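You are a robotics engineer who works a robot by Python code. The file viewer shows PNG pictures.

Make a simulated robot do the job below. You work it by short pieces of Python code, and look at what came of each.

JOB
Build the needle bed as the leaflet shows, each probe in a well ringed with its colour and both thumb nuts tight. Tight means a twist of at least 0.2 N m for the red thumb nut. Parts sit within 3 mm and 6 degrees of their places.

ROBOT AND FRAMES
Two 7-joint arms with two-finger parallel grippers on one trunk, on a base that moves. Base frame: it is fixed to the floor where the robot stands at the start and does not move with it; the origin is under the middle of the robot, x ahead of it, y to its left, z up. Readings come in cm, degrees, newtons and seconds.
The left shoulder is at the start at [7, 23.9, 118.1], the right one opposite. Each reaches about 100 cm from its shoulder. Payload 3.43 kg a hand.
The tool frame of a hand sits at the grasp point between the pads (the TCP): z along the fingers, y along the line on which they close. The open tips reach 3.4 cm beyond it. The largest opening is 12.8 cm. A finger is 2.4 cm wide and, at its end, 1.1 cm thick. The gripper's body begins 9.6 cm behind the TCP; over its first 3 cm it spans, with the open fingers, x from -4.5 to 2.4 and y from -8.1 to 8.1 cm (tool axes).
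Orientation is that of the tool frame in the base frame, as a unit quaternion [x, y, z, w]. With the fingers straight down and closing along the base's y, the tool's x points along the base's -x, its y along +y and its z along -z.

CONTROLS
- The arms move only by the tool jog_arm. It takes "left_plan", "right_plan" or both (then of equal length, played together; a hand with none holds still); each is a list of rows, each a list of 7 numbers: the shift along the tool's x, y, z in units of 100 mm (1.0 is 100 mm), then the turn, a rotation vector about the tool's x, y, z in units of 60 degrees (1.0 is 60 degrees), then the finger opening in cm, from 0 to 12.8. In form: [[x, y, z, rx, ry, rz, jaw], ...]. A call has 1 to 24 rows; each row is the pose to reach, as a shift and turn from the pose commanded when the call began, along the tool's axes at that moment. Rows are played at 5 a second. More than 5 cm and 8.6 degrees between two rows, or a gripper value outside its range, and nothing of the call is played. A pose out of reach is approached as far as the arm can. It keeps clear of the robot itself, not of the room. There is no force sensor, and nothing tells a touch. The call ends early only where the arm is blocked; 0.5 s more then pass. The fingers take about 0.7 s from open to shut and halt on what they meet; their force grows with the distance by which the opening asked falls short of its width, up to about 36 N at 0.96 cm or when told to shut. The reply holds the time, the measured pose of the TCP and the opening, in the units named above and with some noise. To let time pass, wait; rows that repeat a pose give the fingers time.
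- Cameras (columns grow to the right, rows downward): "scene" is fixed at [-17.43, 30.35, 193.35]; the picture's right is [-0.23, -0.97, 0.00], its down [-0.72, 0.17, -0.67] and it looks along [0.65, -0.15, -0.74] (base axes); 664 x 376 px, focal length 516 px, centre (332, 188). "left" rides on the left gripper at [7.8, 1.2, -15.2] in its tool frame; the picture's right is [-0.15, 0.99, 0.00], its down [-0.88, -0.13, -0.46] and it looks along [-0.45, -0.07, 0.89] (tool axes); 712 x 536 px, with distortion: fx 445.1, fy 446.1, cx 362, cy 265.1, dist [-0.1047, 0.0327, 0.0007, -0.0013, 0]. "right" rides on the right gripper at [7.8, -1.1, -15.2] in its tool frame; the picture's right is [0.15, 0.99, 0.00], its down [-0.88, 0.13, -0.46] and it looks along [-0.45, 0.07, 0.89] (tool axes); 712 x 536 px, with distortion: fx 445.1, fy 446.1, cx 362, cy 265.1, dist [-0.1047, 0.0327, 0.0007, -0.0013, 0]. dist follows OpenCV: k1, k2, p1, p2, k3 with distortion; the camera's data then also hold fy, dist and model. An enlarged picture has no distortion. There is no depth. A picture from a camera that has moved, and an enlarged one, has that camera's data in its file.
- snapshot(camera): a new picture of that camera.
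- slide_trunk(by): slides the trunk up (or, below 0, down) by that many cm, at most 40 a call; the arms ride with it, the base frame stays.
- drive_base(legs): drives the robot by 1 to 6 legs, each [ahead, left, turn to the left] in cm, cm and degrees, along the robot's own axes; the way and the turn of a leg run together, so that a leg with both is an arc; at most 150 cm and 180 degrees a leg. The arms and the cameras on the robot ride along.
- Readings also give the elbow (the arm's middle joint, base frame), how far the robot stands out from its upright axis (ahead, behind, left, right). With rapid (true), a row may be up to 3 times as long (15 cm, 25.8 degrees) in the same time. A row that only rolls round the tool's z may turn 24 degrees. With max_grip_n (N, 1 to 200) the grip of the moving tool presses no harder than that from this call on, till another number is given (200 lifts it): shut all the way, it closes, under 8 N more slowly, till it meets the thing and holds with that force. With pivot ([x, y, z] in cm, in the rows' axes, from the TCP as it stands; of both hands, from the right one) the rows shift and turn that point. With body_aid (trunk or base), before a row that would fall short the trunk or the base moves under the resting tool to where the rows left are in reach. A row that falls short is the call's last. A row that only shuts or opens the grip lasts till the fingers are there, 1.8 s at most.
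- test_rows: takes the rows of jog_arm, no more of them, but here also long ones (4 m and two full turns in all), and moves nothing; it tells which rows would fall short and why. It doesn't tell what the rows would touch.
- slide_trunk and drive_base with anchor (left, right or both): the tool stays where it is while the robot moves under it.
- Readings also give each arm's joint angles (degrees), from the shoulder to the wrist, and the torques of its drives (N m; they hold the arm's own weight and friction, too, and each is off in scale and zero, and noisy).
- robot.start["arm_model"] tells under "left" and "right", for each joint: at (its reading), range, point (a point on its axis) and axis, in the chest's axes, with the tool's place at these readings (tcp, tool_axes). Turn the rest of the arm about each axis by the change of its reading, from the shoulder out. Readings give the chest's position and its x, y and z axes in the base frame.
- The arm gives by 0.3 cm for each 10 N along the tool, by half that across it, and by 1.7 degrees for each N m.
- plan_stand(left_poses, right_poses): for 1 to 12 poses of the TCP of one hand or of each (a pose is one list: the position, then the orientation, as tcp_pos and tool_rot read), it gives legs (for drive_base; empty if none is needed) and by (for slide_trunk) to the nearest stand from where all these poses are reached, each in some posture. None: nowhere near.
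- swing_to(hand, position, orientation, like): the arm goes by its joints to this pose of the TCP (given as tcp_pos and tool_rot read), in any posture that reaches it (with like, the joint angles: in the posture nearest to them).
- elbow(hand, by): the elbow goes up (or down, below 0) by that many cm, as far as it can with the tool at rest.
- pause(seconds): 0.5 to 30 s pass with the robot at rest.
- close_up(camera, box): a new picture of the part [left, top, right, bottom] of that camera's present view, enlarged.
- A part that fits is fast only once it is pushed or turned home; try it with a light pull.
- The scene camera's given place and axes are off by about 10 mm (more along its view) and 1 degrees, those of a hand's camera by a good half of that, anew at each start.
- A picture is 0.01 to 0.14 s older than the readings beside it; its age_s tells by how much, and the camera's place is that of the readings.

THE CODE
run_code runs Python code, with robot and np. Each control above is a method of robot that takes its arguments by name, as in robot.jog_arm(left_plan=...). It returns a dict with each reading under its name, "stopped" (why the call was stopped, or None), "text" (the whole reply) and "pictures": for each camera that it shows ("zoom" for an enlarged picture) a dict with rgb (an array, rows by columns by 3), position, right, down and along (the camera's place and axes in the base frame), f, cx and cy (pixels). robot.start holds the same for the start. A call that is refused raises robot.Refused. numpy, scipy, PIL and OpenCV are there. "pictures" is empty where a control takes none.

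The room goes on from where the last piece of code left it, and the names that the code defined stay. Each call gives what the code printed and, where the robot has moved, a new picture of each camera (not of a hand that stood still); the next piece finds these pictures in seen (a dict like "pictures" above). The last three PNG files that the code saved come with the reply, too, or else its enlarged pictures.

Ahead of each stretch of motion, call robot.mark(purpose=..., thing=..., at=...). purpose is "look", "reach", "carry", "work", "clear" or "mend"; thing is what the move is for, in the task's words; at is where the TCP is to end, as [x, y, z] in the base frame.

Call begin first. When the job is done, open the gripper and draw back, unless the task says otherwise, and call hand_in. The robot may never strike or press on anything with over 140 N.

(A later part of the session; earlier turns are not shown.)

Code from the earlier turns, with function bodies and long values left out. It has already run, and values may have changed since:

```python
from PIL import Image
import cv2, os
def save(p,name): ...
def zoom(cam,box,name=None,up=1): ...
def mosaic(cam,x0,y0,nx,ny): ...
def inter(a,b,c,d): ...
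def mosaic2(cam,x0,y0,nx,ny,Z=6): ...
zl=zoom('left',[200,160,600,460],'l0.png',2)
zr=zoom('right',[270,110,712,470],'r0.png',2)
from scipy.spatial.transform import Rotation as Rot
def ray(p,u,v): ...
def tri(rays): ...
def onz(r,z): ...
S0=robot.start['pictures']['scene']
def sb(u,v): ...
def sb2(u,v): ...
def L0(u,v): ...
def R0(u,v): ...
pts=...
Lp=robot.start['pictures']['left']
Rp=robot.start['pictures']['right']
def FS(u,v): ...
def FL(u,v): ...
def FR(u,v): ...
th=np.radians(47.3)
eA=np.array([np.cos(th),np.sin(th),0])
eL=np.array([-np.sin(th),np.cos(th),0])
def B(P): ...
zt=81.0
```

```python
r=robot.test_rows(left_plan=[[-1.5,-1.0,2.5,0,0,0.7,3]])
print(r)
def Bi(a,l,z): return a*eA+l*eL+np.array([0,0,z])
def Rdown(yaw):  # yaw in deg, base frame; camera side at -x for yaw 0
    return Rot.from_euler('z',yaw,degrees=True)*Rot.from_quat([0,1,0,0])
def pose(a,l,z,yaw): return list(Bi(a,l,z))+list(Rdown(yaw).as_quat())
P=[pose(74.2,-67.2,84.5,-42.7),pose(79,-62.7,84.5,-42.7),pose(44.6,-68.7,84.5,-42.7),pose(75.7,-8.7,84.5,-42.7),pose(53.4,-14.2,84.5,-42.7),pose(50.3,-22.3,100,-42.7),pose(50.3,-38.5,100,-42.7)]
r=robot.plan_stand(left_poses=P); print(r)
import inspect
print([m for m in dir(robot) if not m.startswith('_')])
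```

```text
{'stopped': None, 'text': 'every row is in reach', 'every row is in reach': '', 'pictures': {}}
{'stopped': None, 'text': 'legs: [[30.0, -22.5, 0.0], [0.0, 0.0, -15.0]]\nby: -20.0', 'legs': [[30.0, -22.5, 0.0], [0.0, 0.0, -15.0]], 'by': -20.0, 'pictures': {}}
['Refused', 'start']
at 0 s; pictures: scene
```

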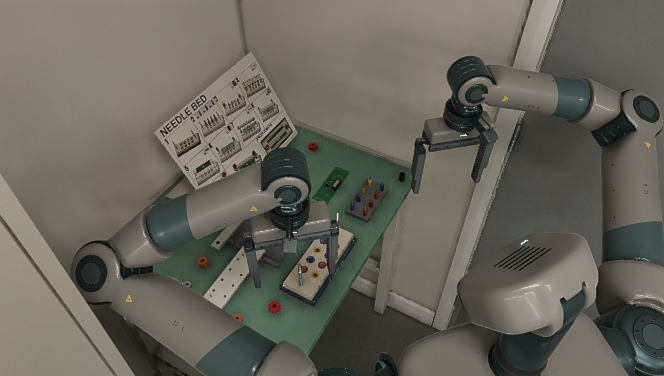

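```python
from scipy.optimize import least_squares
AM=robot.start['arm_model']
def fk(hand,q):
    m=AM[hand]; R=np.eye(3); t=np.zeros(3); pts=[]
    for i in range(7):
        p=np.array(m['point'][i]); a=np.array(m['axis'][i]); a=a/np.linalg.norm(a)
        pts.append(R@p+t)
        Ri=Rot.from_rotvec(a*np.radians(q[i]-m['at'][i])).as_matrix()
        t=R@(p-Ri@p)+t; R=R@Ri
    return R@np.array(m['tcp'])+t, R@np.array(m['tool_axes']).T, np.array(pts)
def ik(hand,pos,Rm,q0,elb=None,w=0.02):
    m=AM[hand]; lo,hi=np.array(m['range']).T
    def f(q):
        p,R,pts=fk(hand,q)
        e=[p-pos,30*Rot.from_matrix(R@Rm.T).as_rotvec(),0.0005*(q-q0)]
        if elb is not None: e.append(w*np.atleast_1d(elb(pts[3])))
        return np.concatenate(e)
    s=least_squares(f,np.clip(q0,lo+.5,hi-.5),bounds=(lo,hi))
    return s.x,np.linalg.norm(s.fun[:6])
def stand(a,l,hd,z=118.08):
    c=Bi(a,l,z); Rz=Rot.from_euler('z',hd,degrees=True).as_matrix(); return c,Rz
c,Rz=stand(-7,-32,-10)
print('centre',c,'Lsh',B(c+Rz@[6.55,23.87,0]),'Rsh',B(c+Rz@[6.55,-23.87,0]))
q0=np.array(AM['left']['at'])
for n,(a,l,z,yaw) in dict(nut2=(74.2,-67.2,84.5,-42.7),black2=(79,-62.7,84.5,0),black1=(44.6,-68.7,84.5,-42.7),rack=(47.5,-61,87,-42.7),washer=(75.7,-8.7,84.5,-42.7),nut1=(53.4,-14.2,84.5,-42.7),p1=(50.3,-22.3,100,-42.7),p1l=(50.3,-22.3,88,-42.7),p2=(50.3,-38.5,100,-42.7),w=(48.5,-25.4,88,-42.7)).items():
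    q,e=ik('left',Rz.T@(Bi(a,l,z)-c),Rz.T@Rdown(yaw).as_matrix(),q0,elb=lambda e:e[2]-0)
    print(n,q.round(0),round(e,2),B(c+Rz@fk('left',q)[2][3]))
# right parking pose
def look_R(dirv,up=np.array([0,0,1.])):
    z=dirv/np.linalg.norm(dirv); x=up-z*(up@z); x/=np.linalg.norm(x); return np.array([x,np.cross(z,x),z]).T
for tcp,tilt in [((24,-47,95),15),((22,-48,97),15),((20,-48,96),12)]:
    T=Bi(*tcp); d=Bi(50.3,-30.5,0)-T; d[2]=0; d/=np.linalg.norm(d); d=Rot.from_euler('z',4,degrees=True).apply(d); d[2]=-np.tan(np.radians(tilt))
    Rm=look_R(d)
    for q0r in ([10,10,0,110,0,20,0],[10,10,0,110,0,20,150],[10,10,0,110,0,20,-150],[10,10,0,110,150,20,0]):
        q,e=ik('right',Rz.T@(T-c),Rz.T@Rm,np.array(q0r,float),elb=lambda e:[e[1]+28],w=0.01)
        pts=fk('right',q)[2]
        print(tcp,q.round(0),round(e,2),'elbow',B(c+Rz@pts[3]),'wrist',B(c+Rz@pts[5]),'chest',pts[3],pts[5])
```

```text
centre [ 18.77  -26.846 118.08 ] Lsh [ 16.625 -24.616 118.08 ] Rsh [-23.548 -50.407 118.08 ]
nut2 [  99.   47. -124.   78.  -90.   61. -172.] 9.01 [ 58.252 -34.862 121.141]
black2 [  85.   44. -100.   43.  -82.   78. -172.] 0.02 [ 57.506 -37.389 114.651]
black1 [  91.   42. -108.  103.  -93.   73. -151.] 0.0 [ 57.161 -38.879 117.96 ]
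rack [  91.   54. -104.  113.  -94.   78. -154.] 0.0 [ 59.241 -30.141 117.959]
washer [ -66.  135.  -62.   83. -119.  -50. -146.] 0.0 [ 58.106 -29.282 128.361]
nut1 [ -17.  130.  -64.  129. -115.    4. -172.] 0.01 [ 50.573 -12.939 141.772]
p1 [ 125.  110. -102.  143.  -80.  115. -172.] 4.29 [ 46.453   5.422 110.767]
p1l [  -9.  131.  -53.  138. -105.   20. -172.] 0.03 [ 48.627 -11.121 143.46 ]
p2 [  71.   88.  -61.  134.  -83.   98. -166.] 0.0 [ 55.076  -5.43  118.328]
w [  12.  118.  -53.  142. -103.   45. -172.] 0.05 [ 48.5    -1.891 135.879]
(24, -47, 95) [  18.    9.  -52.  137. -128.   65.  -15.] 0.0 elbow [-18.724 -65.394  78.131] wrist [  5.585 -60.438 101.109] chest [ 21.768 -27.907 -39.949] [ 30.73   -4.772 -16.971]
(24, -47, 95) [ 18.   9. -52. 137.  52. -65. 165.] 0.0 elbow [-18.783 -65.781  78.27 ] wrist [  5.576 -60.426 101.105] chest [ 22.061 -28.166 -39.81 ] [ 30.715  -4.774 -16.975]
(24, -47, 95) [  17.    8.  -51.  137. -128.   67.  -16.] 0.0 elbow [-18.587 -64.427  77.801] wrist [  5.585 -60.438 101.108] chest [ 21.028 -27.269 -40.279] [ 30.73   -4.773 -16.972]
(24, -47, 95) [  86.   12. -122.  137.  151.   35.  102.] 0.0 elbow [ -6.309 -89.526 113.578] wrist [  5.579 -60.427 101.113] chest [ 48.782 -30.496  -4.502] [ 30.717  -4.772 -16.967]
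(22, -48, 97) [  17.    9.  -48.  141. -126.   70.  -14.] 0.0 elbow [-18.879 -65.273  78.068] wrist [  3.499 -61.318 103.109] chest [ 21.582 -27.972 -40.012] [ 30.343  -7.004 -14.971]
(22, -48, 97) [ 18.   9. -48. 141.  54. -70. 167.] 0.0 elbow [-18.957 -65.601  78.181] wrist [  3.489 -61.307 103.105] chest [ 21.816 -28.214 -39.899] [ 30.329  -7.006 -14.975]
(22, -48, 97) [  17.    8.  -47.  141. -126.   71.  -15.] 0.0 elbow [-18.713 -64.502  77.811] wrist [  3.499 -61.318 103.109] chest [ 21.023 -27.416 -40.269] [ 30.343  -7.004 -14.971]
(22, -48, 97) [  94.   12. -128.  141.  145.   40.  112.] 0.0 elbow [ -5.865 -89.578 119.132] wrist [  3.492 -61.306 103.112] chest [ 49.065 -30.151   1.052] [ 30.33   -7.004 -14.968]
(20, -48, 96) [   9.    8.  -43.  143. -125.   70.  -21.] 0.0 elbow [-22.282 -60.105  76.271] wrist [  0.867 -60.917 100.906] chest [ 15.395 -28.043 -41.809] [ 28.584  -9.002 -17.174]
(20, -48, 96) [  9.   9. -43. 143.  55. -70. 159.] 0.0 elbow [-22.377 -60.422  76.342] wrist [  0.859 -60.905 100.905] chest [ 15.61  -28.295 -41.738] [ 28.57   -9.002 -17.175]
(20, -48, 96) [   8.    8.  -42.  143. -125.   71.  -22.] 0.0 elbow [-22.101 -59.449  76.132] wrist [  0.867 -60.917 100.906] chest [ 14.94  -27.536 -41.948] [ 28.585  -9.002 -17.174]
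(20, -48, 96) [  93.   11. -134.  143.  136.   48.  116.] 0.0 elbow [ -5.485 -89.415 117.951] wrist [  0.861 -60.905 100.91 ] chest [ 49.134 -29.743  -0.129] [ 28.571  -9.001 -17.17 ]
at 0 s; pictures: none, as the robot has not moved
```

```python
for q4 in (2,15,25,35,130,140,144):
    q=np.array(AM['left']['at']);q[3]=q4; p=fk('left',q)[2]; print(q4,np.linalg.norm(p[5]-p[1]).round(1),end='; ')
print()
c,Rz=stand(-6,-36.5,0,129)
print('centre',c,'Lsh',B(c+Rz@[6.55,23.87,0]),'Rsh',B(c+Rz@[6.55,-23.87,0]))
q0=np.array([50,60,-60,120,-70,95,-30.])
for n,(a,l,z,yaw) in dict(nut2=(74.2,-67.2,84.5,-15),black2=(79,-62.7,85,30),black1=(44.6,-68.7,85,-42.7),rack=(47.5,-61,87,137.3),washer=(75.7,-8.7,84.5,47),nut1=(53.4,-14.2,84.5,90),p1=(50.3,-22.3,100,137.3),p1l=(50.3,-22.3,88,137.3),p2=(50.3,-38.5,100,137.3),w=(48.5,-25.4,88,137.3)).items():
    q,e=ik('left',Rz.T@(Bi(a,l,z)-c),Rz.T@Rdown(yaw).as_matrix(),q0,elb=lambda e:e[2]+14)
    print(n,q.round(0),round(e,2),B(c+Rz@fk('left',q)[2][3]))
for tcp,tilt in [((24,-47,98),18),((24,-45,99),20),((26,-46,98),20)]:
    T=Bi(*tcp); d=Bi(50.3,-30.5,0)-T; d[2]=0; d/=np.linalg.norm(d); d=Rot.from_euler('z',4,degrees=True).apply(d); d[2]=-np.tan(np.radians(tilt))
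    Rm=look_R(d)
    q,e=ik('right',Rz.T@(T-c),Rz.T@Rm,np.array([18,9,-52,137,-128,65,-15.]),elb=lambda e:[e[1]+24],w=0.01)
    pts=fk('right',q)[2]
    print(tcp,q.round(0),round(e,2),'elbow',B(c+Rz@pts[3]),'wrist',B(c+Rz@pts[5]),'chest',pts[3],pts[5],fk('right',q)[0])
    c0=np.array([0.35,0.12,129])
    for s in np.linspace(0,1,6):
        qq=np.array(AM['right']['at'])*(1-s)+q*s
        p,R,pts=fk('right',qq); print('   ',round(s,1),'tcp',B(c0+p),'elb',B(c0+pts[3]),'wr',B(c0+pts[5]))
```

```text
2 76.6; 15 76.7; 25 76.1; 35 75.0; 130 39.1; 140 33.4; 144 31.1; 
centre [ 22.755 -29.162 129.   ] Lsh [ 15.984 -25.126 129.   ] Rsh [-19.1   -57.501 129.   ]
nut2 [  77.   32. -101.   51.  -90.   67. -172.] 2.78 [ 55.777 -38.69  120.175]
black2 [  67.   25.  -57.   25. -119.   81. -154.] 0.0 [ 53.047 -42.136 115.524]
black1 [  68.   33.  -90.   97. -110.   81. -157.] 0.0 [ 54.784 -37.083 114.995]
rack [  64.   44.  -83.  107. -111.   85.   21.] 0.0 [ 56.408 -28.657 114.93 ]
washer [ -19.   70.   14.   74. -107.   80. -153.] 0.0 [ 44.901   3.418 115.086]
nut1 [ 124.  122. -143.  121. -117.   80.  -80.] 0.0 [ 32.973  11.818 115.176]
p1 [ 139.  116. -134.  138. -101.  105.  -15.] 0.0 [ 38.958   8.453 115.244]
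p1l [ 120.  107. -147.  131. -115.   76.  -11.] 0.01 [ 41.146   8.815 121.232]
p2 [  25.   68.  -24.  133. -102.  106.    8.] 0.0 [ 51.723  -5.794 115.089]
w [ 114.   97. -147.  134. -117.   69.    1.] 0.01 [ 45.864   5.503 125.116]
(24, -47, 98) [  -8.    3.  -39.  138. -137.   72.  -36.] 0.0 elbow [-21.613 -55.339  86.204] wrist [  5.868 -60.231 105.291] chest [  3.257 -24.25  -42.796] [ 25.489  -7.371 -23.709] [ 28.061  14.927 -31.   ]
    0.0 tcp [ 26.134 -44.6   127.1  ] elb [ -1.71  -61.082 140.74 ] wr [ 26.025 -44.497 150.7  ]
    0.2 tcp [ 30.683 -37.72  113.753] elb [  3.148 -61.004 125.752] wr [ 28.866 -42.075 136.876]
    0.4 tcp [ 32.445 -27.835 104.425] elb [  3.702 -56.15  110.206] wr [ 27.933 -37.984 125.249]
    0.6 tcp [ 32.616 -18.253 100.056] elb [  0.072 -46.7    96.92 ] wr [ 24.337 -33.272 116.269]
    0.8 tcp [ 32.068 -12.134  98.995] elb [ -6.791 -33.73   88.375] wr [ 18.926 -28.548 109.712]
    1.0 tcp [ 30.326 -10.676  98.   ] elb [-15.287 -19.015  86.204] wr [ 12.194 -23.907 105.291]
(24, -45, 99) [  -7.    3.  -46.  141. -148.   72.  -27.] 0.0 elbow [-21.168 -55.741  86.162] wrist [  5.376 -57.042 107.071] chest [  3.855 -24.196 -42.838] [ 22.811  -5.57  -21.929] [ 26.592  16.283 -30.   ]
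    0.0 tcp [ 26.134 -44.6   127.1  ] elb [ -1.71  -61.082 140.74 ] wr [ 26.025 -44.497 150.7  ]
    0.2 tcp [ 30.81  -38.214 112.917] elb [  3.131 -61.018 125.839] wr [ 28.858 -41.663 136.183]
    0.4 tcp [ 32.573 -28.104 102.86 ] elb [  3.736 -56.227 110.379] wr [ 27.648 -36.756 124.258]
    0.6 tcp [ 32.591 -17.661  98.369] elb [  0.22  -46.882  97.125] wr [ 23.705 -31.083 115.627]
    0.8 tcp [ 31.901 -10.551  98.192] elb [ -6.493 -34.034  88.515] wr [ 18.148 -25.6   110.083]
    1.0 tcp [30.326 -8.676 99.   ] elb [-14.842 -19.417  86.162] wr [ 11.702 -20.718 107.071]
(26, -46, 98) [  -3.    3.  -44.  136. -141.   71.  -30.] 0.0 elbow [-19.064 -58.041  86.079] wrist [  8.184 -59.207 106.071] chest [  6.971 -24.209 -42.921] [ 26.306  -4.975 -22.929] [ 28.683  17.075 -31.   ]
    0.0 tcp [ 26.134 -44.6   127.1  ] elb [ -1.71  -61.082 140.74 ] wr [ 26.025 -44.497 150.7  ]
    0.2 tcp [ 31.018 -38.32  113.825] elb [  3.165 -61.047 126.427] wr [ 29.067 -42.077 137.043]
    0.4 tcp [ 33.217 -28.791 104.171] elb [  4.102 -56.613 111.467] wr [ 28.482 -37.815 125.458]
    0.6 tcp [ 33.742 -18.988  99.341] elb [  1.152 -47.887  98.368] wr [ 25.315 -32.76  116.555]
    0.8 tcp [ 33.489 -12.061  98.24 ] elb [ -4.912 -35.752  89.382] wr [ 20.465 -27.676 110.22 ]
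    1.0 tcp [32.326 -9.676 98.   ] elb [-12.739 -21.716  86.079] wr [ 14.509 -22.883 106.071]
at 0 s; pictures: none, as the robot has not moved
```

```python
import scipy.ndimage as ndi, pickle
SZ={'scene':(664,376),'left':(712,536),'right':(712,536)}
DELTA={k:np.zeros(6) for k in SZ}   # camera correction: shift (cm, camera axes), rotvec (rad)
def nomRT(p):
    R=np.array([p['right'],p['down'],p['along']],float).T
    U,_,Vt=np.linalg.svd(R); return U@Vt,np.array(p['position'],float)
def camRT(p,d=None):
    R,t=nomRT(p); d=DELTA[p['cam']] if d is None else d
    if 'adj' in p:
        a=p['adj']; t=t+a[:3]; R=Rot.from_rotvec(a[3:]).as_matrix()@R
    return R@Rot.from_rotvec(d[3:]).as_matrix(), t+R@d[:3]
def proj(p,X):
    R,t=camRT(p); Y=(np.asarray(X,float)-t)@R
    x,y=Y[...,0]/Y[...,2],Y[...,1]/Y[...,2]
    if 'dist' in p:
        k1,k2,p1,p2,k3=p['dist']; r2=x*x+y*y; g=1+k1*r2+k2*r2*r2
        x,y=x*g+2*p1*x*y+p2*(r2+2*x*x), y*g+p1*(r2+2*y*y)+2*p2*x*y
    return np.stack([x*p['f']+p['cx'],y*p.get('fy',p['f'])+p['cy']],-1)
def nxy(p,u,v):
    if 'dist' in p:
        K=np.array([[p['f'],0,p['cx']],[0,p['fy'],p['cy']],[0,0,1]])
        return cv2.undistortPoints(np.array([[[u,v]]],float),K,np.array(p['dist']))[0,0]
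    return np.array([(u-p['cx'])/p['f'],(v-p['cy'])/p['f']])
def ray(p,u,v):
    R,t=camRT(p); d=R@np.array([*nxy(p,u,v),1]); return t,d/np.linalg.norm(d)
def snap(cam):
    p=robot.snapshot(camera=cam)['pictures'][cam]; p['cam']=cam; return p
def zoomb(cam,box):
    z=robot.close_up(camera=cam,box=[float(b) for b in box])['pictures']['zoom']; z['cam']=cam; return z
def zoomat(full,X,half,maxz=6):
    cam=full['cam']; W,H=SZ[cam]; R,t=camRT(full); u,v=proj(full,X)
    hp=half*full['f']/((np.asarray(X)-t)@R[:,2]); hh=min(max(hp,H/2/maxz),H/2); hw=hh*W/H
    u=np.clip(u,hw,W-hw); v=np.clip(v,hh,H-hh)
    return zoomb(cam,[u-hw,v-hh,u+hw,v+hh])
def samp(p,X):
    uv=proj(p,X); sh=uv.shape[:-1]; uv=uv.reshape(-1,2)
    im=p['rgb'].astype(np.float32)
    out=np.stack([ndi.map_coordinates(im[...,c],[uv[:,1]-0.5,uv[:,0]-0.5],order=1,cval=0) for c in range(3)],-1)
    return out.reshape(*sh,3)
def ortho(p,X,ha,hl=None,res=0.02):
    hl=hl or ha
    a=np.arange(ha,-ha,-res); l=np.arange(hl,-hl,-res)
    G=np.asarray(X)+a[:,None,None]*eA+l[None,:,None]*eL
    return samp(p,G).astype(np.uint8)     # up = +A, right = -L
def fitcirc(p,X,r,w=0.25,score=None,it=3,arc=None,fixr=False):
    X=np.array(X,float); an=np.radians(np.arange(0,360,4.)) if arc is None else np.radians(np.arange(arc[0],arc[1],3.))
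    dirs=np.cos(an)[:,None]*eA+np.sin(an)[:,None]*eL
    for k in range(it):
        ww=w if k==0 else max(w/2.5,0.06)
        rr=np.linspace(max(r-ww,0.01),r+ww,81)
        I=samp(p,X+dirs[:,None,:]*rr[None,:,None])
        if score is None: g=np.linalg.norm(ndi.gaussian_filter1d(I,2,axis=1,order=1),axis=2)
        else: g=ndi.gaussian_filter1d(score(I),2,axis=1,order=1)
        j=g.argmax(1); gm=g.max(1)
        wgt=np.clip(g-0.6*gm[:,None],0,None)*(abs(np.arange(81)[None]-j[:,None])<14)
        re=(wgt*rr).sum(1)/(wgt.sum(1)+1e-9)
        P=np.c_[re*np.cos(an),re*np.sin(an)]
        f=lambda x: np.hypot(P[:,0]-x[0],P[:,1]-x[1])-(r if fixr else x[2])+0*x[2]
        s=least_squares(f,[0,0,r],loss='cauchy',f_scale=0.015)
        X=X+s.x[0]*eA+s.x[1]*eL
        if not fixr: r=s.x[2]
    return X,r,float(np.mean(abs(s.fun)<0.025))
OBS=[]; VIEWS=[]
def newview(full):
    VIEWS.append({k:v for k,v in full.items() if k!='rgb'}); full['vid']=len(VIEWS)-1; return full
def addobs(full,z,name,X=None,uv=None,sig=0.0004):
    if uv is None: uv=proj(z,X)
    OBS.append(dict(v=full['vid'],name=name,xy=nxy(z,*uv),sig=sig))
sat=lambda I:-(I.max(-1)-I.min(-1))/(I.max(-1)+10)*200
F={c:newview(snap(c)) for c in SZ}
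# ring guesses from each camera's own pixels
names=['F0','F1','F2','F3','B0','B1','B2','B3']  # F front row, 0 = left end
gl={'F0':(418,433),'F1':(367,503),'F2':(319,569),'F3':(273,632),'B1':(449,548),'B2':(400,612),'B3':(353,675)}
gr={'F0':(1080,250),'F1':(996,302),'F2':(915,353),'F3':(838,402),'B0':(1116,316),'B1':(1033,366),'B2':(954,415),'B3':(878,461)}
gs={'F0':(871,871),'F1':(912,811),'B1':(843,778),'B2':(883,720),'B0':(802,836)}
zl['cam']='left';zr['cam']='right';S0['cam']='scene'
for cam,g,fn in (('left',gl,L0),('right',gr,R0),('scene',gs,sb)):
    for n,uv in g.items():
        X=onz(fn(*uv),84.5); z=zoomat(F[cam],X,2.0)
        X2,r,q=fitcirc(z,X,1.05); print(cam,n,B(X2),round(r,3),round(q,2))
        if q>0.6: addobs(F[cam],z,n,X2)
# finger tips
za=zoomb('left',[170,200,289,289]); zb=zoomb('left',[440,175,559,264])
save(np.clip(np.hstack([za['rgb'],zb['rgb']])*1.8,0,255).astype(np.uint8),'tips.png')
print({k:za[k] for k in ('f','cx','cy')},{k:zb[k] for k in ('f','cx','cy')})
TIP_OPEN=(za,zb)
```

```text
left F0 [ 48.583 -27.268  84.5  ] 1.141 1.0
left F1 [ 48.594 -30.635  84.5  ] 1.137 1.0
left F2 [ 48.598 -34.003  84.5  ] 1.136 1.0
left F3 [ 48.609 -37.369  84.5  ] 1.136 1.0
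left B1 [ 51.968 -30.623  84.5  ] 1.136 1.0
left B2 [ 51.977 -33.985  84.5  ] 1.142 1.0
left B3 [ 51.976 -37.353  84.5  ] 1.136 1.0
right F0 [ 49.992 -26.427  84.5  ] 1.172 1.0
right F1 [ 49.97  -29.891  84.5  ] 1.167 1.0
right F2 [ 49.945 -33.362  84.5  ] 1.166 1.0
right F3 [ 49.924 -36.823  84.5  ] 1.166 1.0
right B0 [ 53.456 -26.442  84.5  ] 1.168 1.0
right B1 [ 53.435 -29.909  84.5  ] 1.167 1.0
right B2 [ 53.416 -33.378  84.5  ] 1.172 1.0
right B3 [ 53.388 -36.838  84.5  ] 1.167 1.0
scene F0 [ 48.474 -25.389  84.5  ] 1.136 0.96
scene F1 [ 48.47  -28.733  84.5  ] 1.13 0.92
scene B1 [ 51.844 -28.728  84.5  ] 1.131 1.0
scene B2 [ 51.852 -32.085  84.5  ] 1.136 0.93
scene B0 [ 51.837 -25.377  84.5  ] 1.127 0.73
{'f': 2583.6, 'cx': 1136.6, 'cy': 391.6} {'f': 2555.9, 'cx': -449.8, 'cy': 537.7}
at 0 s; pictures: tips.png
```

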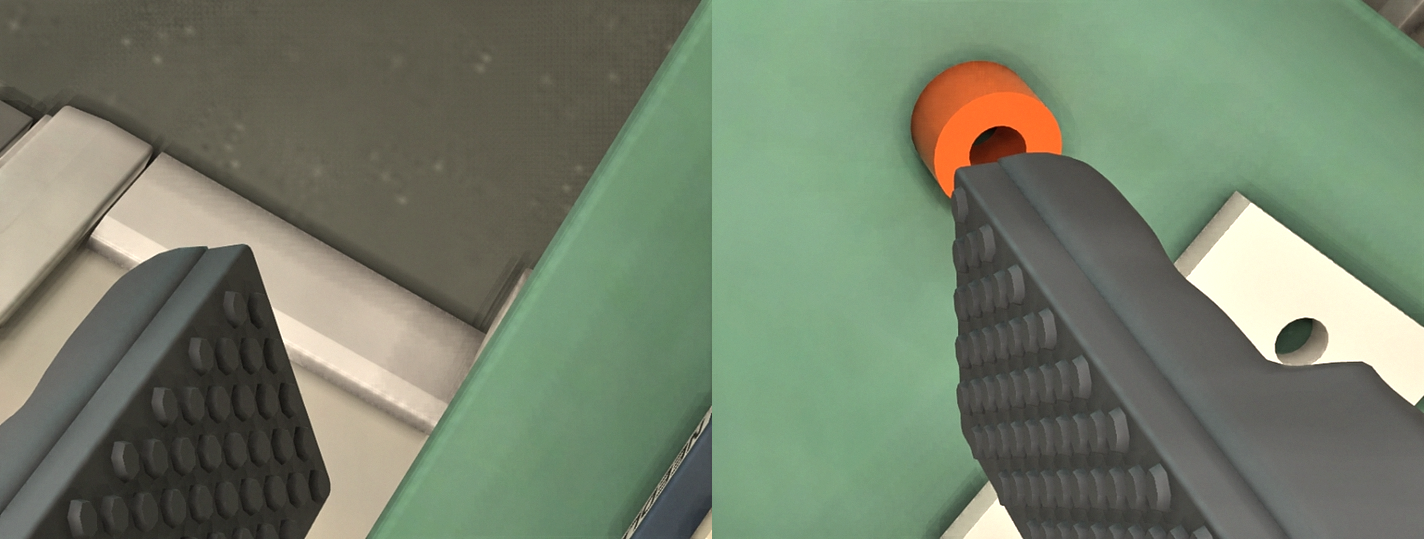

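```python
LOG=[]
def note(r):
    global ST
    if 'left_tcp_pos' in r: ST=r; LOG.append({k:v for k,v in r.items() if k!='pictures'})
    return r
ST=robot.start
def brief(r=None,h='left'):
    r=r or ST
    R=Rot.from_quat(r[h+'_tool_rot']).as_matrix()
    print('t',r['t'],'stop',r['stopped'],h,'tcpB',B(np.array(r[h+'_tcp_pos'])),'z-axis',R[:,2],'yaw',round(np.degrees(np.arctan2(-R[1,0],-R[0,0])),2),'w',r[h+'_gripper_width'])
    print('   q',r[h+'_joint angles'],'tq',r[h+'_joint torques'],'elbowB',B(np.array(r[h+'_elbow'])).round(1),'chest',r['chest position'])
def rings(cam,guess,tag='',mq=0.7):
    full=newview(snap(cam)); W,H=SZ[cam]; out={}
    for n,X in guess.items():
        u,v=proj(full,X)
        if not(15<u<W-15 and 15<v<H-15): continue
        z=zoomat(full,X,2.0)
        X2,r,q=fitcirc(z,X,1.14,w=0.4)
        ok=q>mq and abs(r-1.14)<0.06
        print(cam,n,B(X2),round(r,3),round(q,2),ok)
        if ok: addobs(full,z,n,X2); out[n]=X2
    return full,out
robot.mark(purpose='reach',thing='probes: raise the trunk for the working stand',at=[36.5,25,125.3])
r=note(robot.slide_trunk(by=11)); brief(); brief(h='right')
gL={n:Bi(48.6+3.38*(n[0]=='B'),-27.27-3.37*int(n[1]),84.5) for n in names}
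gR={n:Bi(49.98+3.46*(n[0]=='B'),-26.43-3.46*int(n[1]),84.5) for n in names}
rings('left',gL); rings('right',gR)
c,Rz=stand(-6,-36.5,0,129)
T=Bi(25,-47,98); d=Bi(50.3,-30.5,0)-T; d[2]=0; d/=np.linalg.norm(d); d=Rot.from_euler('z',4,degrees=True).apply(d); d[2]=-np.tan(np.radians(18))
Rm=look_R(d)
qR,e=ik('right',T-c,Rm,np.array([-5,5,-40,137,-137,72,-35.]),elb=lambda e:[e[1]+26],w=0.01)
pR=np.array(ST['chest position'])+(T-c); print(qR,e,pR)
robot.mark(purpose='clear',thing='right arm, tucked in away from the wall',at=pR.tolist())
try:
    r=note(robot.swing_to(hand='right',position=pR.tolist(),orientation=Rot.from_matrix(Rm).as_quat().tolist(),like=qR.tolist())); print(r['text'])
except robot.Refused as ex: print('refused',ex)
```

```text
t 2.0 stop None left tcpB [ 43.192  -9.986 125.14 ] z-axis [-0.004 -0.002 -1.   ] yaw -0.0 w 12.8
   q [93.9, 49.2, -51.2, 136.7, -55.4, 115.1, -83.7] tq [17.16, -1.54, 7.11, -3.75, -0.05, 0.29, 0.15] elbowB [ 65.2  10.2 132.9] chest [0.5, 0.1, 129.01]
t 2.0 stop None right tcpB [ 26.585 -44.986 126.72 ] z-axis [-0.002  0.    -1.   ] yaw -0.11 w 12.81
   q [106.4, 30.2, -76.7, 109.1, -68.9, 105.1, -96.6] tq [24.58, -1.27, 7.98, -2.77, 0.28, 0.29, 0.08] elbowB [ -1.4 -61.4 140.7] chest [0.5, 0.1, 129.01]
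left F0 [ 48.578 -27.282  84.5  ] 1.139 1.0 True
left F1 [ 48.586 -30.661  84.5  ] 1.136 1.0 True
left F2 [ 48.603 -34.018  84.5  ] 1.135 1.0 True
left F3 [ 48.62  -37.398  84.5  ] 1.136 1.0 True
left B0 [ 51.955 -27.268  84.5  ] 1.136 0.86 True
left B1 [ 51.968 -30.639  84.5  ] 1.136 1.0 True
left B2 [ 51.98 -34.    84.5 ] 1.14 1.0 True
left B3 [ 51.991 -37.376  84.5  ] 1.136 1.0 True
right F0 [ 50.028 -26.614  84.5  ] 1.167 1.0 True
right F1 [ 50.008 -30.069  84.5  ] 1.163 1.0 True
right F2 [ 49.979 -33.519  84.5  ] 1.162 1.0 True
right F3 [ 49.955 -36.972  84.5  ] 1.162 1.0 True
right B0 [ 53.482 -26.63   84.5  ] 1.163 1.0 True
right B1 [ 53.456 -30.091  84.5  ] 1.163 1.0 True
right B2 [ 53.43  -33.549  84.5  ] 1.166 1.0 True
right B3 [ 53.408 -36.995  84.5  ] 1.163 1.0 True
[  -3.578    5.571  -42.275  136.304 -136.408   69.142  -32.009] 5.079740851109107e-06 [29.24  15.762 98.01 ]
t: 6.9
left_tcp_pos: [36.71, 25.01, 125.31]
left_tool_rot: [0.0, 1.0, -0.001, -0.002]
left_gripper_width: 12.8
left_joint angles: [93.7, 49.2, -51.2, 136.7, -55.7, 115.0, -83.8]
left_joint torques: [17.79, -1.37, 7.2, -3.65, -0.01, 0.12, 0.09]
left_elbow: [36.72, 54.77, 132.93]
right_tcp_pos: [29.27, 15.8, 97.87]
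right_tool_rot: [0.6, 0.543, 0.435, -0.394]
right_gripper_width: 12.81
right_joint angles: [31.8, 24.5, -81.6, 136.6, -160.3, 42.0, 17.9]
right_joint torques: [13.04, 1.21, 4.79, 7.37, -0.08, -0.67, -0.01]
right_elbow: [28.79, -38.47, 95.27]
trunk travel left (down, up): [-77.1, 16.9]
robot x, y, heading: [-0.22, -0.1, 0.2]
stands out: [45.5, 29.9, 63.1, 46.1]
chest position: [0.42, 0.1, 129.1]
chest axes: [[1.0, 0.0, -0.0029], [0.0, 1.0, -0.0009], [0.0029, 0.0009, 1.0]]
at 7 s; pictures: scene, right, left, 073_zoom.png, 074_zoom.png, 075_zoom.png
```

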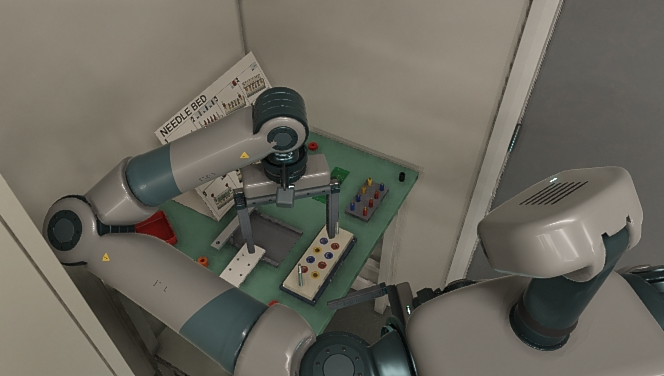

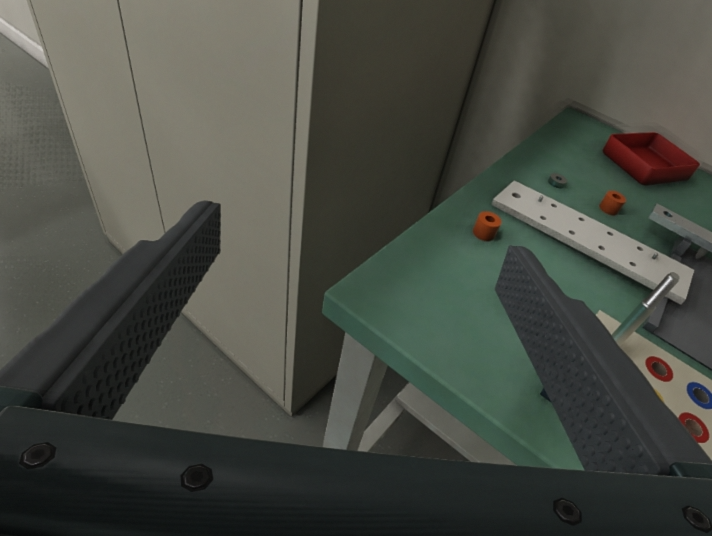

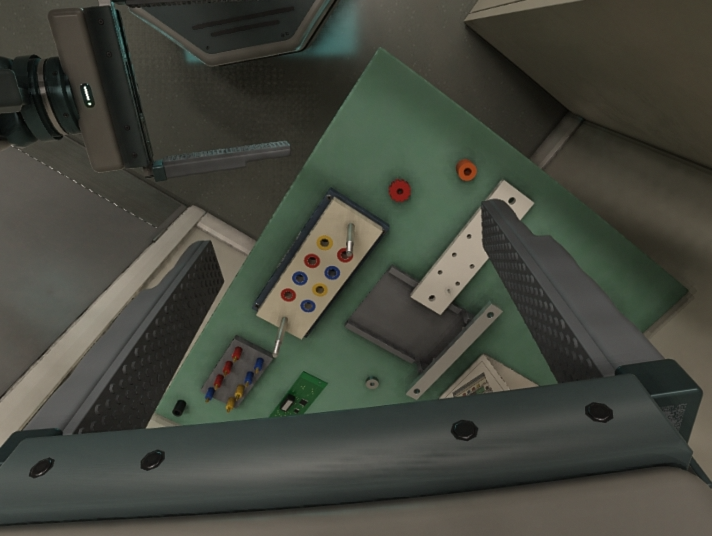

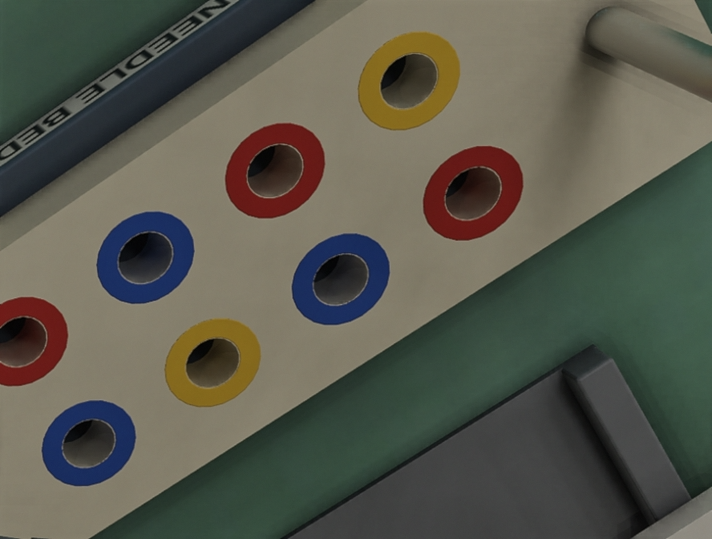

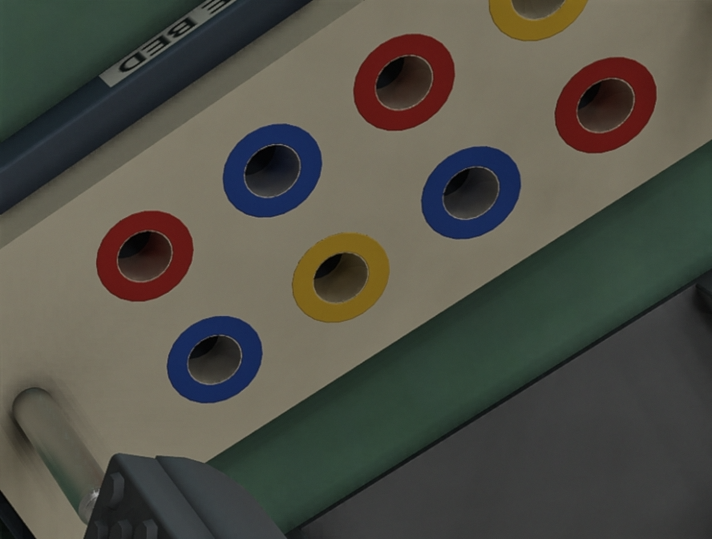

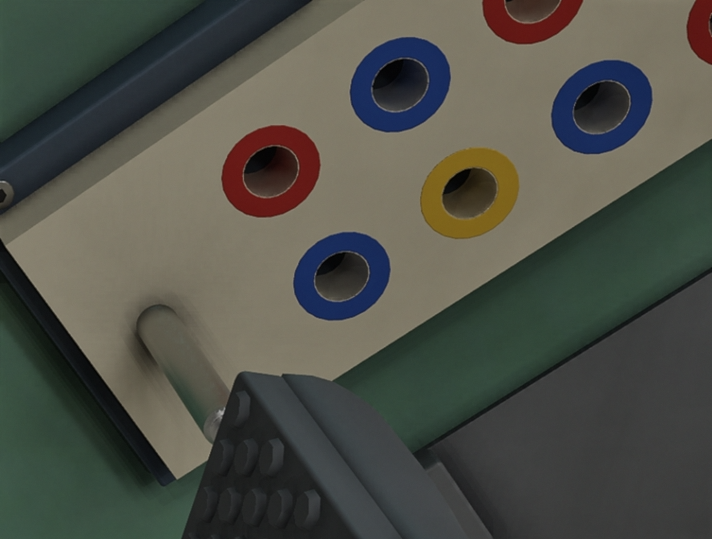

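```python
fr=snap('right'); fl=snap('left'); fs=snap('scene')
za=zoomb('right',[470,110,712,330]); save(cv2.resize(np.clip(za['rgb']*1.5,0,255).astype(np.uint8),None,fx=2,fy=2,interpolation=cv2.INTER_CUBIC),'a.png'); RV1=za
zb=zoomb('left',[320,150,560,410]); save(cv2.resize(np.clip(zb['rgb']*1.5,0,255).astype(np.uint8),None,fx=2,fy=2,interpolation=cv2.INTER_CUBIC),'b.png'); LV1=zb
zc=zoomb('scene',[185,170,345,300]); save(cv2.resize(np.clip(zc['rgb']*1.5,0,255).astype(np.uint8),None,fx=2,fy=2,interpolation=cv2.INTER_CUBIC),'c.png'); SV1=zc
gS={n:Bi(48.47+3.37*(n[0]=='B'),-25.38-3.35*int(n[1]),84.5) for n in names}
rings('scene',gS)
robot.mark(purpose='clear',thing='right elbow, tucked in away from the wall',at=ST['right_tcp_pos'])
r=note(robot.elbow(hand='right',by=-9)); print(r['text'][:200]); brief(h='right'); print(r['stands out'])
```

```text
scene F0 [ 48.471 -25.39   84.5  ] 1.136 0.96 True
scene F1 [ 48.468 -28.739  84.5  ] 1.128 1.0 True
scene F2 [ 48.473 -32.093  84.5  ] 1.131 1.0 True
scene F3 [ 48.476 -35.444  84.5  ] 1.13 1.0 True
scene B0 [ 51.833 -25.381  84.5  ] 1.122 0.69 False
scene B1 [ 51.845 -28.725  84.5  ] 1.13 0.99 True
scene B2 [ 51.858 -32.087  84.5  ] 1.135 0.97 True
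scene B3 [ 51.85  -35.432  84.5  ] 1.13 1.0 True
t: 8.9
left_tcp_pos: [36.74, 25.0, 125.3]
left_tool_rot: [0.0, 1.0, -0.001, -0.002]
left_gripper_width: 12.8
left_joint angles: [93.6, 49.1, -51.3, 136.6, -55.8, 115.1, -83.9]
left_joint torques: [17.
t 8.9 stop None right tcpB [ 31.475 -10.811  97.89 ] z-axis [ 0.094  0.946 -0.311] yaw -95.76 w 12.81
   q [1.8, 10.8, -48.6, 136.6, -138.5, 63.0, -24.6] tq [6.42, -2.92, -0.83, 8.88, 0.43, -0.68, -0.09] elbowB [-14.5 -27.7  86.8] chest [0.37, 0.12, 129.05]
[45.5, 29.9, 63.1, 38.2]
at 9 s; pictures: scene, a.png, b.png, c.png
```

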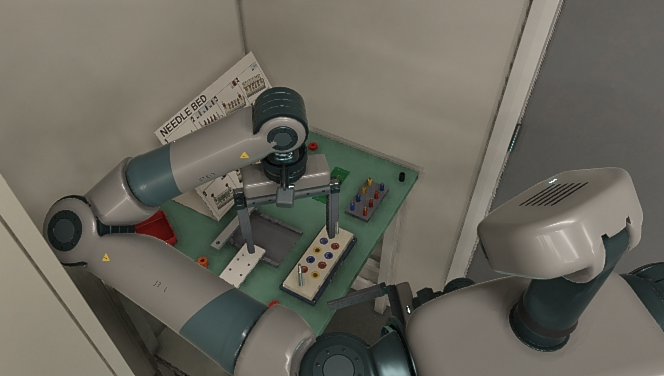

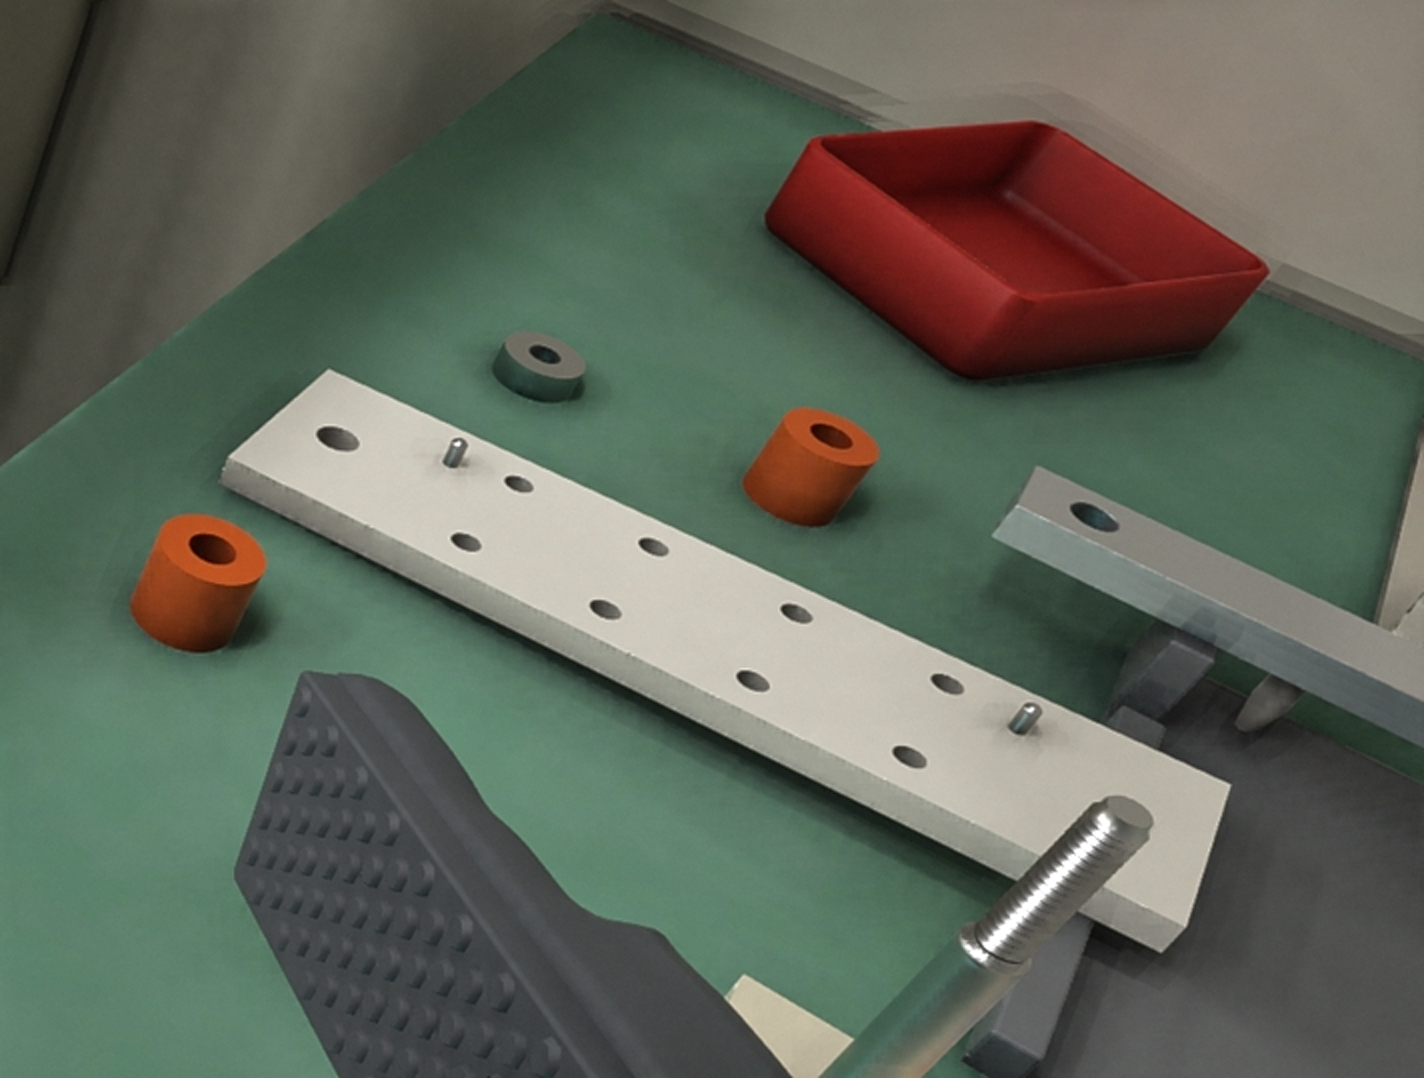

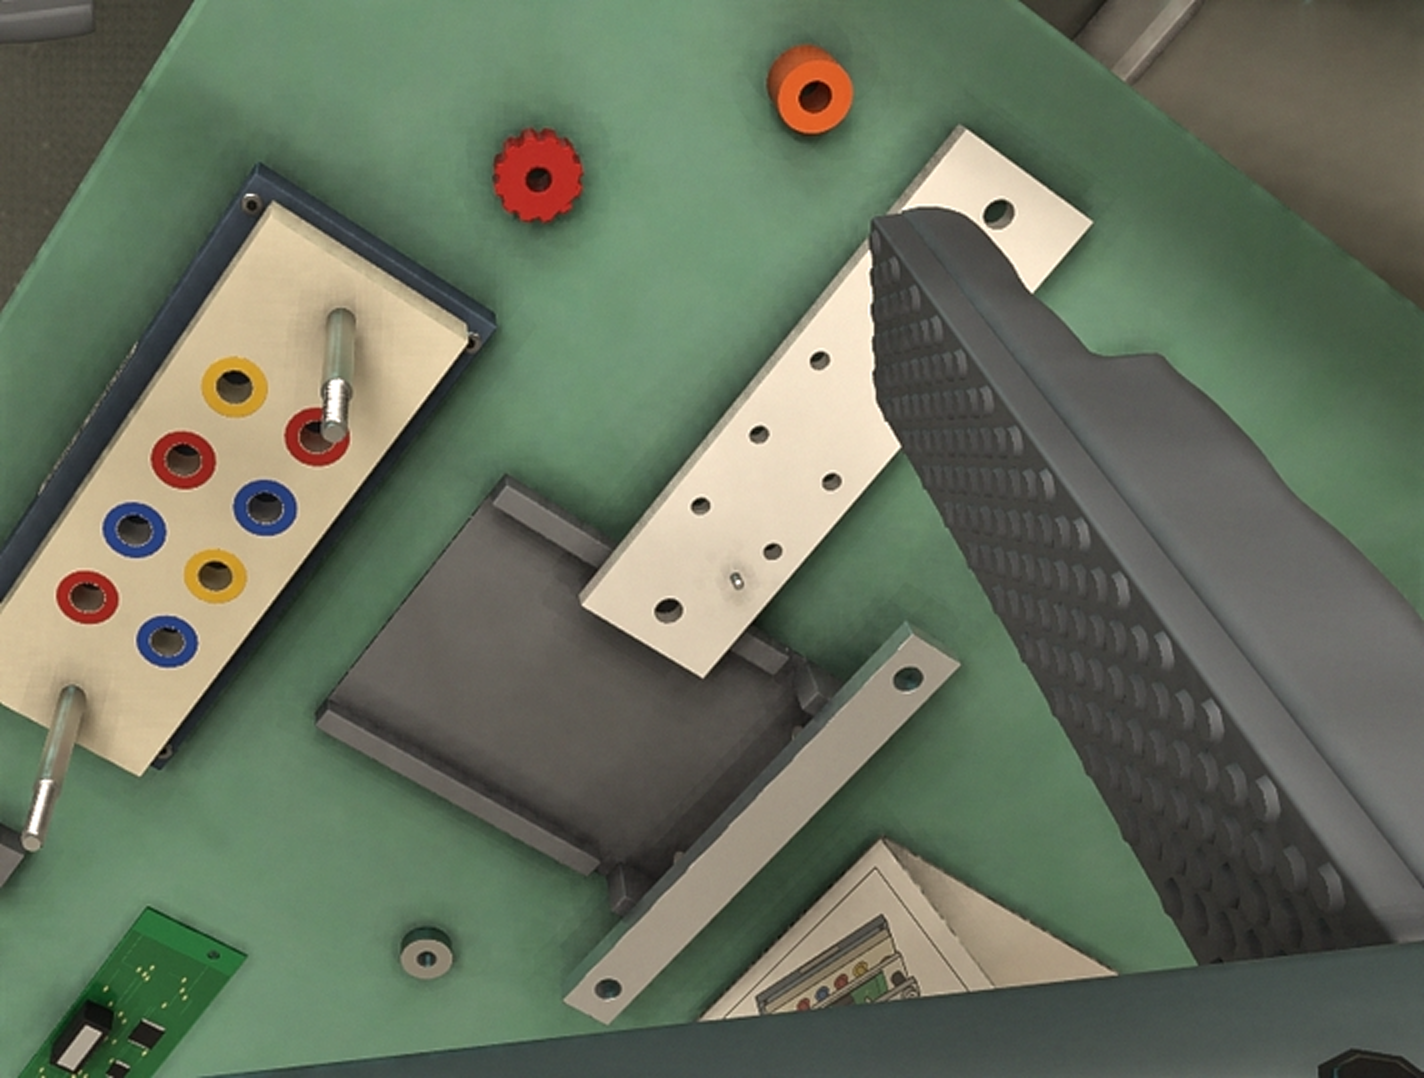

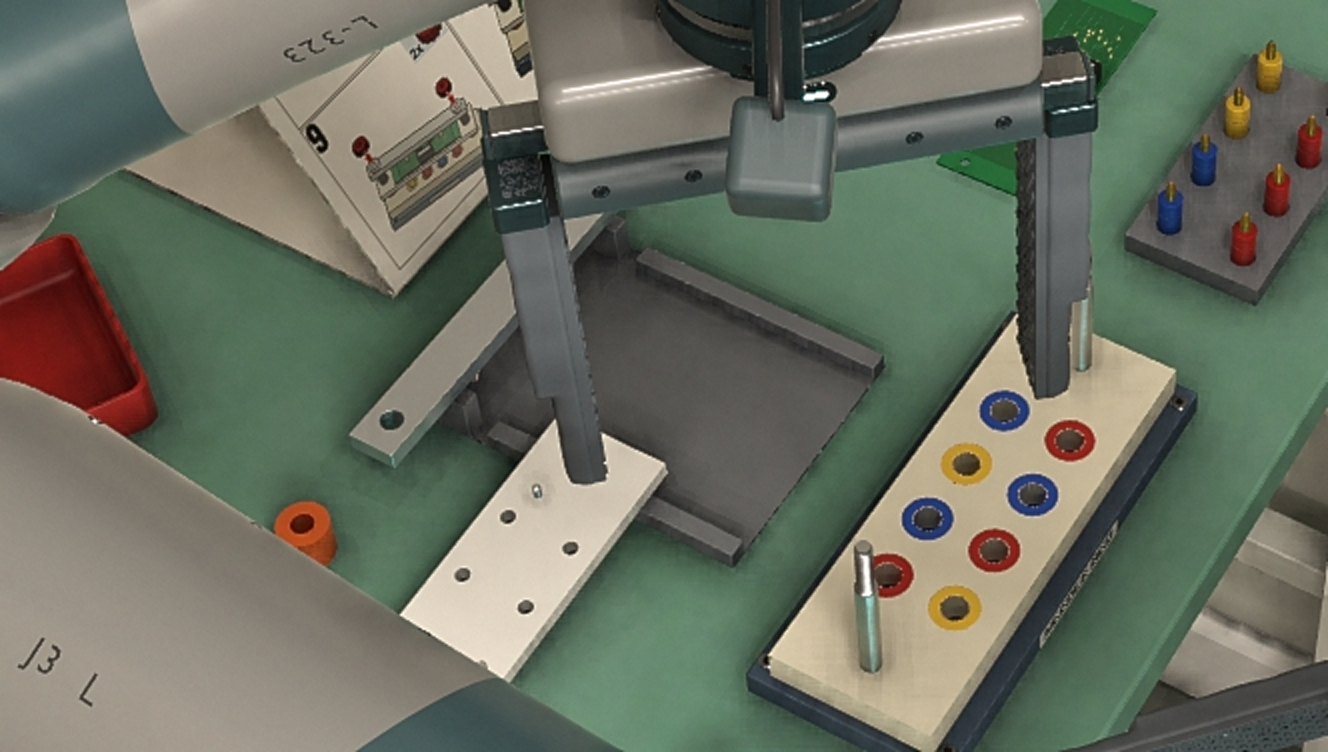

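```python
def meas(full,n,X,r,w=0.15,half=None,mq=0.6,rec=True,verbose=True,**kw):
    z=zoomat(full,X,half or r+0.8)
    X2,r2,q=fitcirc(z,X,r,w=w,**kw); ok=q>mq
    if verbose: print(full['cam'],n,B(X2),'r',round(r2,3),'q',round(q,2),ok)
    if ok and rec: addobs(full,z,n,X2)
    return X2,r2,q,z
fr=newview(snap('right')); fl=newview(snap('left')); fs=newview(snap('scene'))
pk={ # name: (z guess, radius, right px, left px, scene px)
'plL':(82.0,0.46,(337,438),(998,213),None),
'pF0':(82.4,0.3,(466,542),None,None),
'pF1':(82.6,0.3,(605,609),(820,360),None),
'pF2':(82.8,0.3,(752,680),(759,434),(525,607)),
'pF3':(83.0,0.3,(909,756),(700,505),(570,548)),
'pB2':(82.8,0.3,(795,613),(831,481),(462,574)),
'pB3':(83.0,0.3,(947,684),(772,551),(507,517)),
'plR':(83.4,0.46,None,(668,610),None),
'barL':(84.5,0.46,(1093,517),(908,678),(391,420)),
'barR':(84.5,0.46,None,(608,988),None),
'or2':(83.2,0.5,(212,548),(815,96),None),
'or1':(83.2,0.5,(830,435),None,(302,523)),
'w1':(81.8,0.35,(544,354),None,None),
'w2':(81.8,0.35,None,(427,959),None),
'nut1':(82.5,0.4,None,(539,179),None)}
for n,(zg,rr,a,b,c_) in pk.items():
    rays=[ray(p,u[0]/2,u[1]/2) for p,u in ((RV1,a),(LV1,b),(SV1,c_)) if u]
    if len(rays)>1:
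        X,e=tri(rays); print('TRI',n,B(X),e)
    for full,p,u in ((fr,RV1,a),(fl,LV1,b),(fs,SV1,c_)):
        if u: meas(full,n,onz(ray(p,u[0]/2,u[1]/2),zg),rr,w=0.18)
for n,uv in {'B0':(659,368),'B1':(701,394),'F1':(694,429)}.items():
    meas(fr,n,onz(ray(fr,*uv),84.5),1.14,w=0.4)
```

```text
TRI plL [66.821 -7.853 82.412] [0.144 0.144]
right plL [67.387 -7.631 82.   ] r 0.533 q 0.94 True
left plL [67.151 -8.049 82.   ] r 0.539 q 1.0 True
right pF0 [ 65.343 -11.801  82.4  ] r 0.354 q 1.0 True
TRI pF1 [ 65.274 -15.326  82.674] [0.15 0.15]
right pF1 [ 65.267 -15.21   82.6  ] r 0.355 q 1.0 True
left pF1 [ 65.377 -15.525  82.6  ] r 0.357 q 1.0 True
TRI pF2 [ 65.826 -18.435  82.075] [0.34  0.643 0.842]
right pF2 [ 65.201 -18.606  82.8  ] r 0.356 q 1.0 True
left pF2 [ 65.378 -18.9    82.8  ] r 0.359 q 1.0 True
scene pF2 [ 65.289 -17.179  82.8  ] r 0.357 q 1.0 True
TRI pF3 [ 65.797 -21.851  82.274] [0.343 0.634 0.87 ]
right pF3 [ 65.135 -21.991  83.   ] r 0.357 q 1.0 True
left pF3 [ 65.384 -22.277  83.   ] r 0.359 q 1.0 True
scene pF3 [ 65.273 -20.528  83.   ] r 0.358 q 0.98 True
TRI pB2 [ 69.244 -18.437  82.076] [0.339 0.632 0.828]
right pB2 [ 68.587 -18.611  82.8  ] r 0.356 q 0.98 True
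left pB2 [ 68.769 -18.878  82.8  ] r 0.36 q 1.0 True
scene pB2 [ 68.673 -17.162  82.8  ] r 0.356 q 1.0 True
TRI pB3 [ 69.252 -21.859  82.235] [0.363 0.639 0.894]
right pB3 [ 68.513 -21.996  83.   ] r 0.355 q 0.98 True
left pB3 [ 68.768 -22.259  83.   ] r 0.359 q 1.0 True
scene pB3 [ 68.657 -20.513  83.   ] r 0.355 q 1.0 True
left plR [ 66.997 -26.268  83.4  ] r 0.535 q 1.0 True
TRI barL [ 76.02  -22.645  84.05 ] [0.382 0.588 0.883]
right barL [ 75.756 -22.873  84.5  ] r 0.533 q 0.77 True
left barL [ 75.666 -23.113  84.5  ] r 0.549 q 0.99 True
scene barL [ 75.522 -21.432  84.5  ] r 0.551 q 0.96 True
left barR [ 75.696 -41.486  84.5  ] r 0.545 q 0.94 True
TRI or2 [58.654 -8.155 83.558] [0.176 0.176]
right or2 [59.032 -7.92  83.2  ] r 0.537 q 1.0 True
left or2 [58.894 -8.378 83.2  ] r 0.536 q 1.0 True
TRI or1 [ 76.966 -16.535  82.587] [0.557 0.557]
right or1 [ 76.403 -17.046  83.2  ] r 0.534 q 1.0 True
scene or1 [ 76.241 -15.636  83.2  ] r 0.528 q 0.97 True
right w1 [76.377 -9.862 81.8  ] r 0.438 q 1.0 True
left w2 [ 70.061 -46.349  81.8  ] r 0.435 q 0.99 True
left nut1 [ 53.325 -15.834  82.5  ] r 0.438 q 0.99 True
right B0 [ 51.58  -26.806  84.5  ] r 1.139 q 1.0 True
right B1 [ 51.552 -30.178  84.5  ] r 1.139 q 0.78 True
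right F1 [ 48.19  -30.171  84.5  ] r 1.134 q 0.72 True
at 9 s; pictures: 127_zoom.png, 128_zoom.png, 129_zoom.png
```

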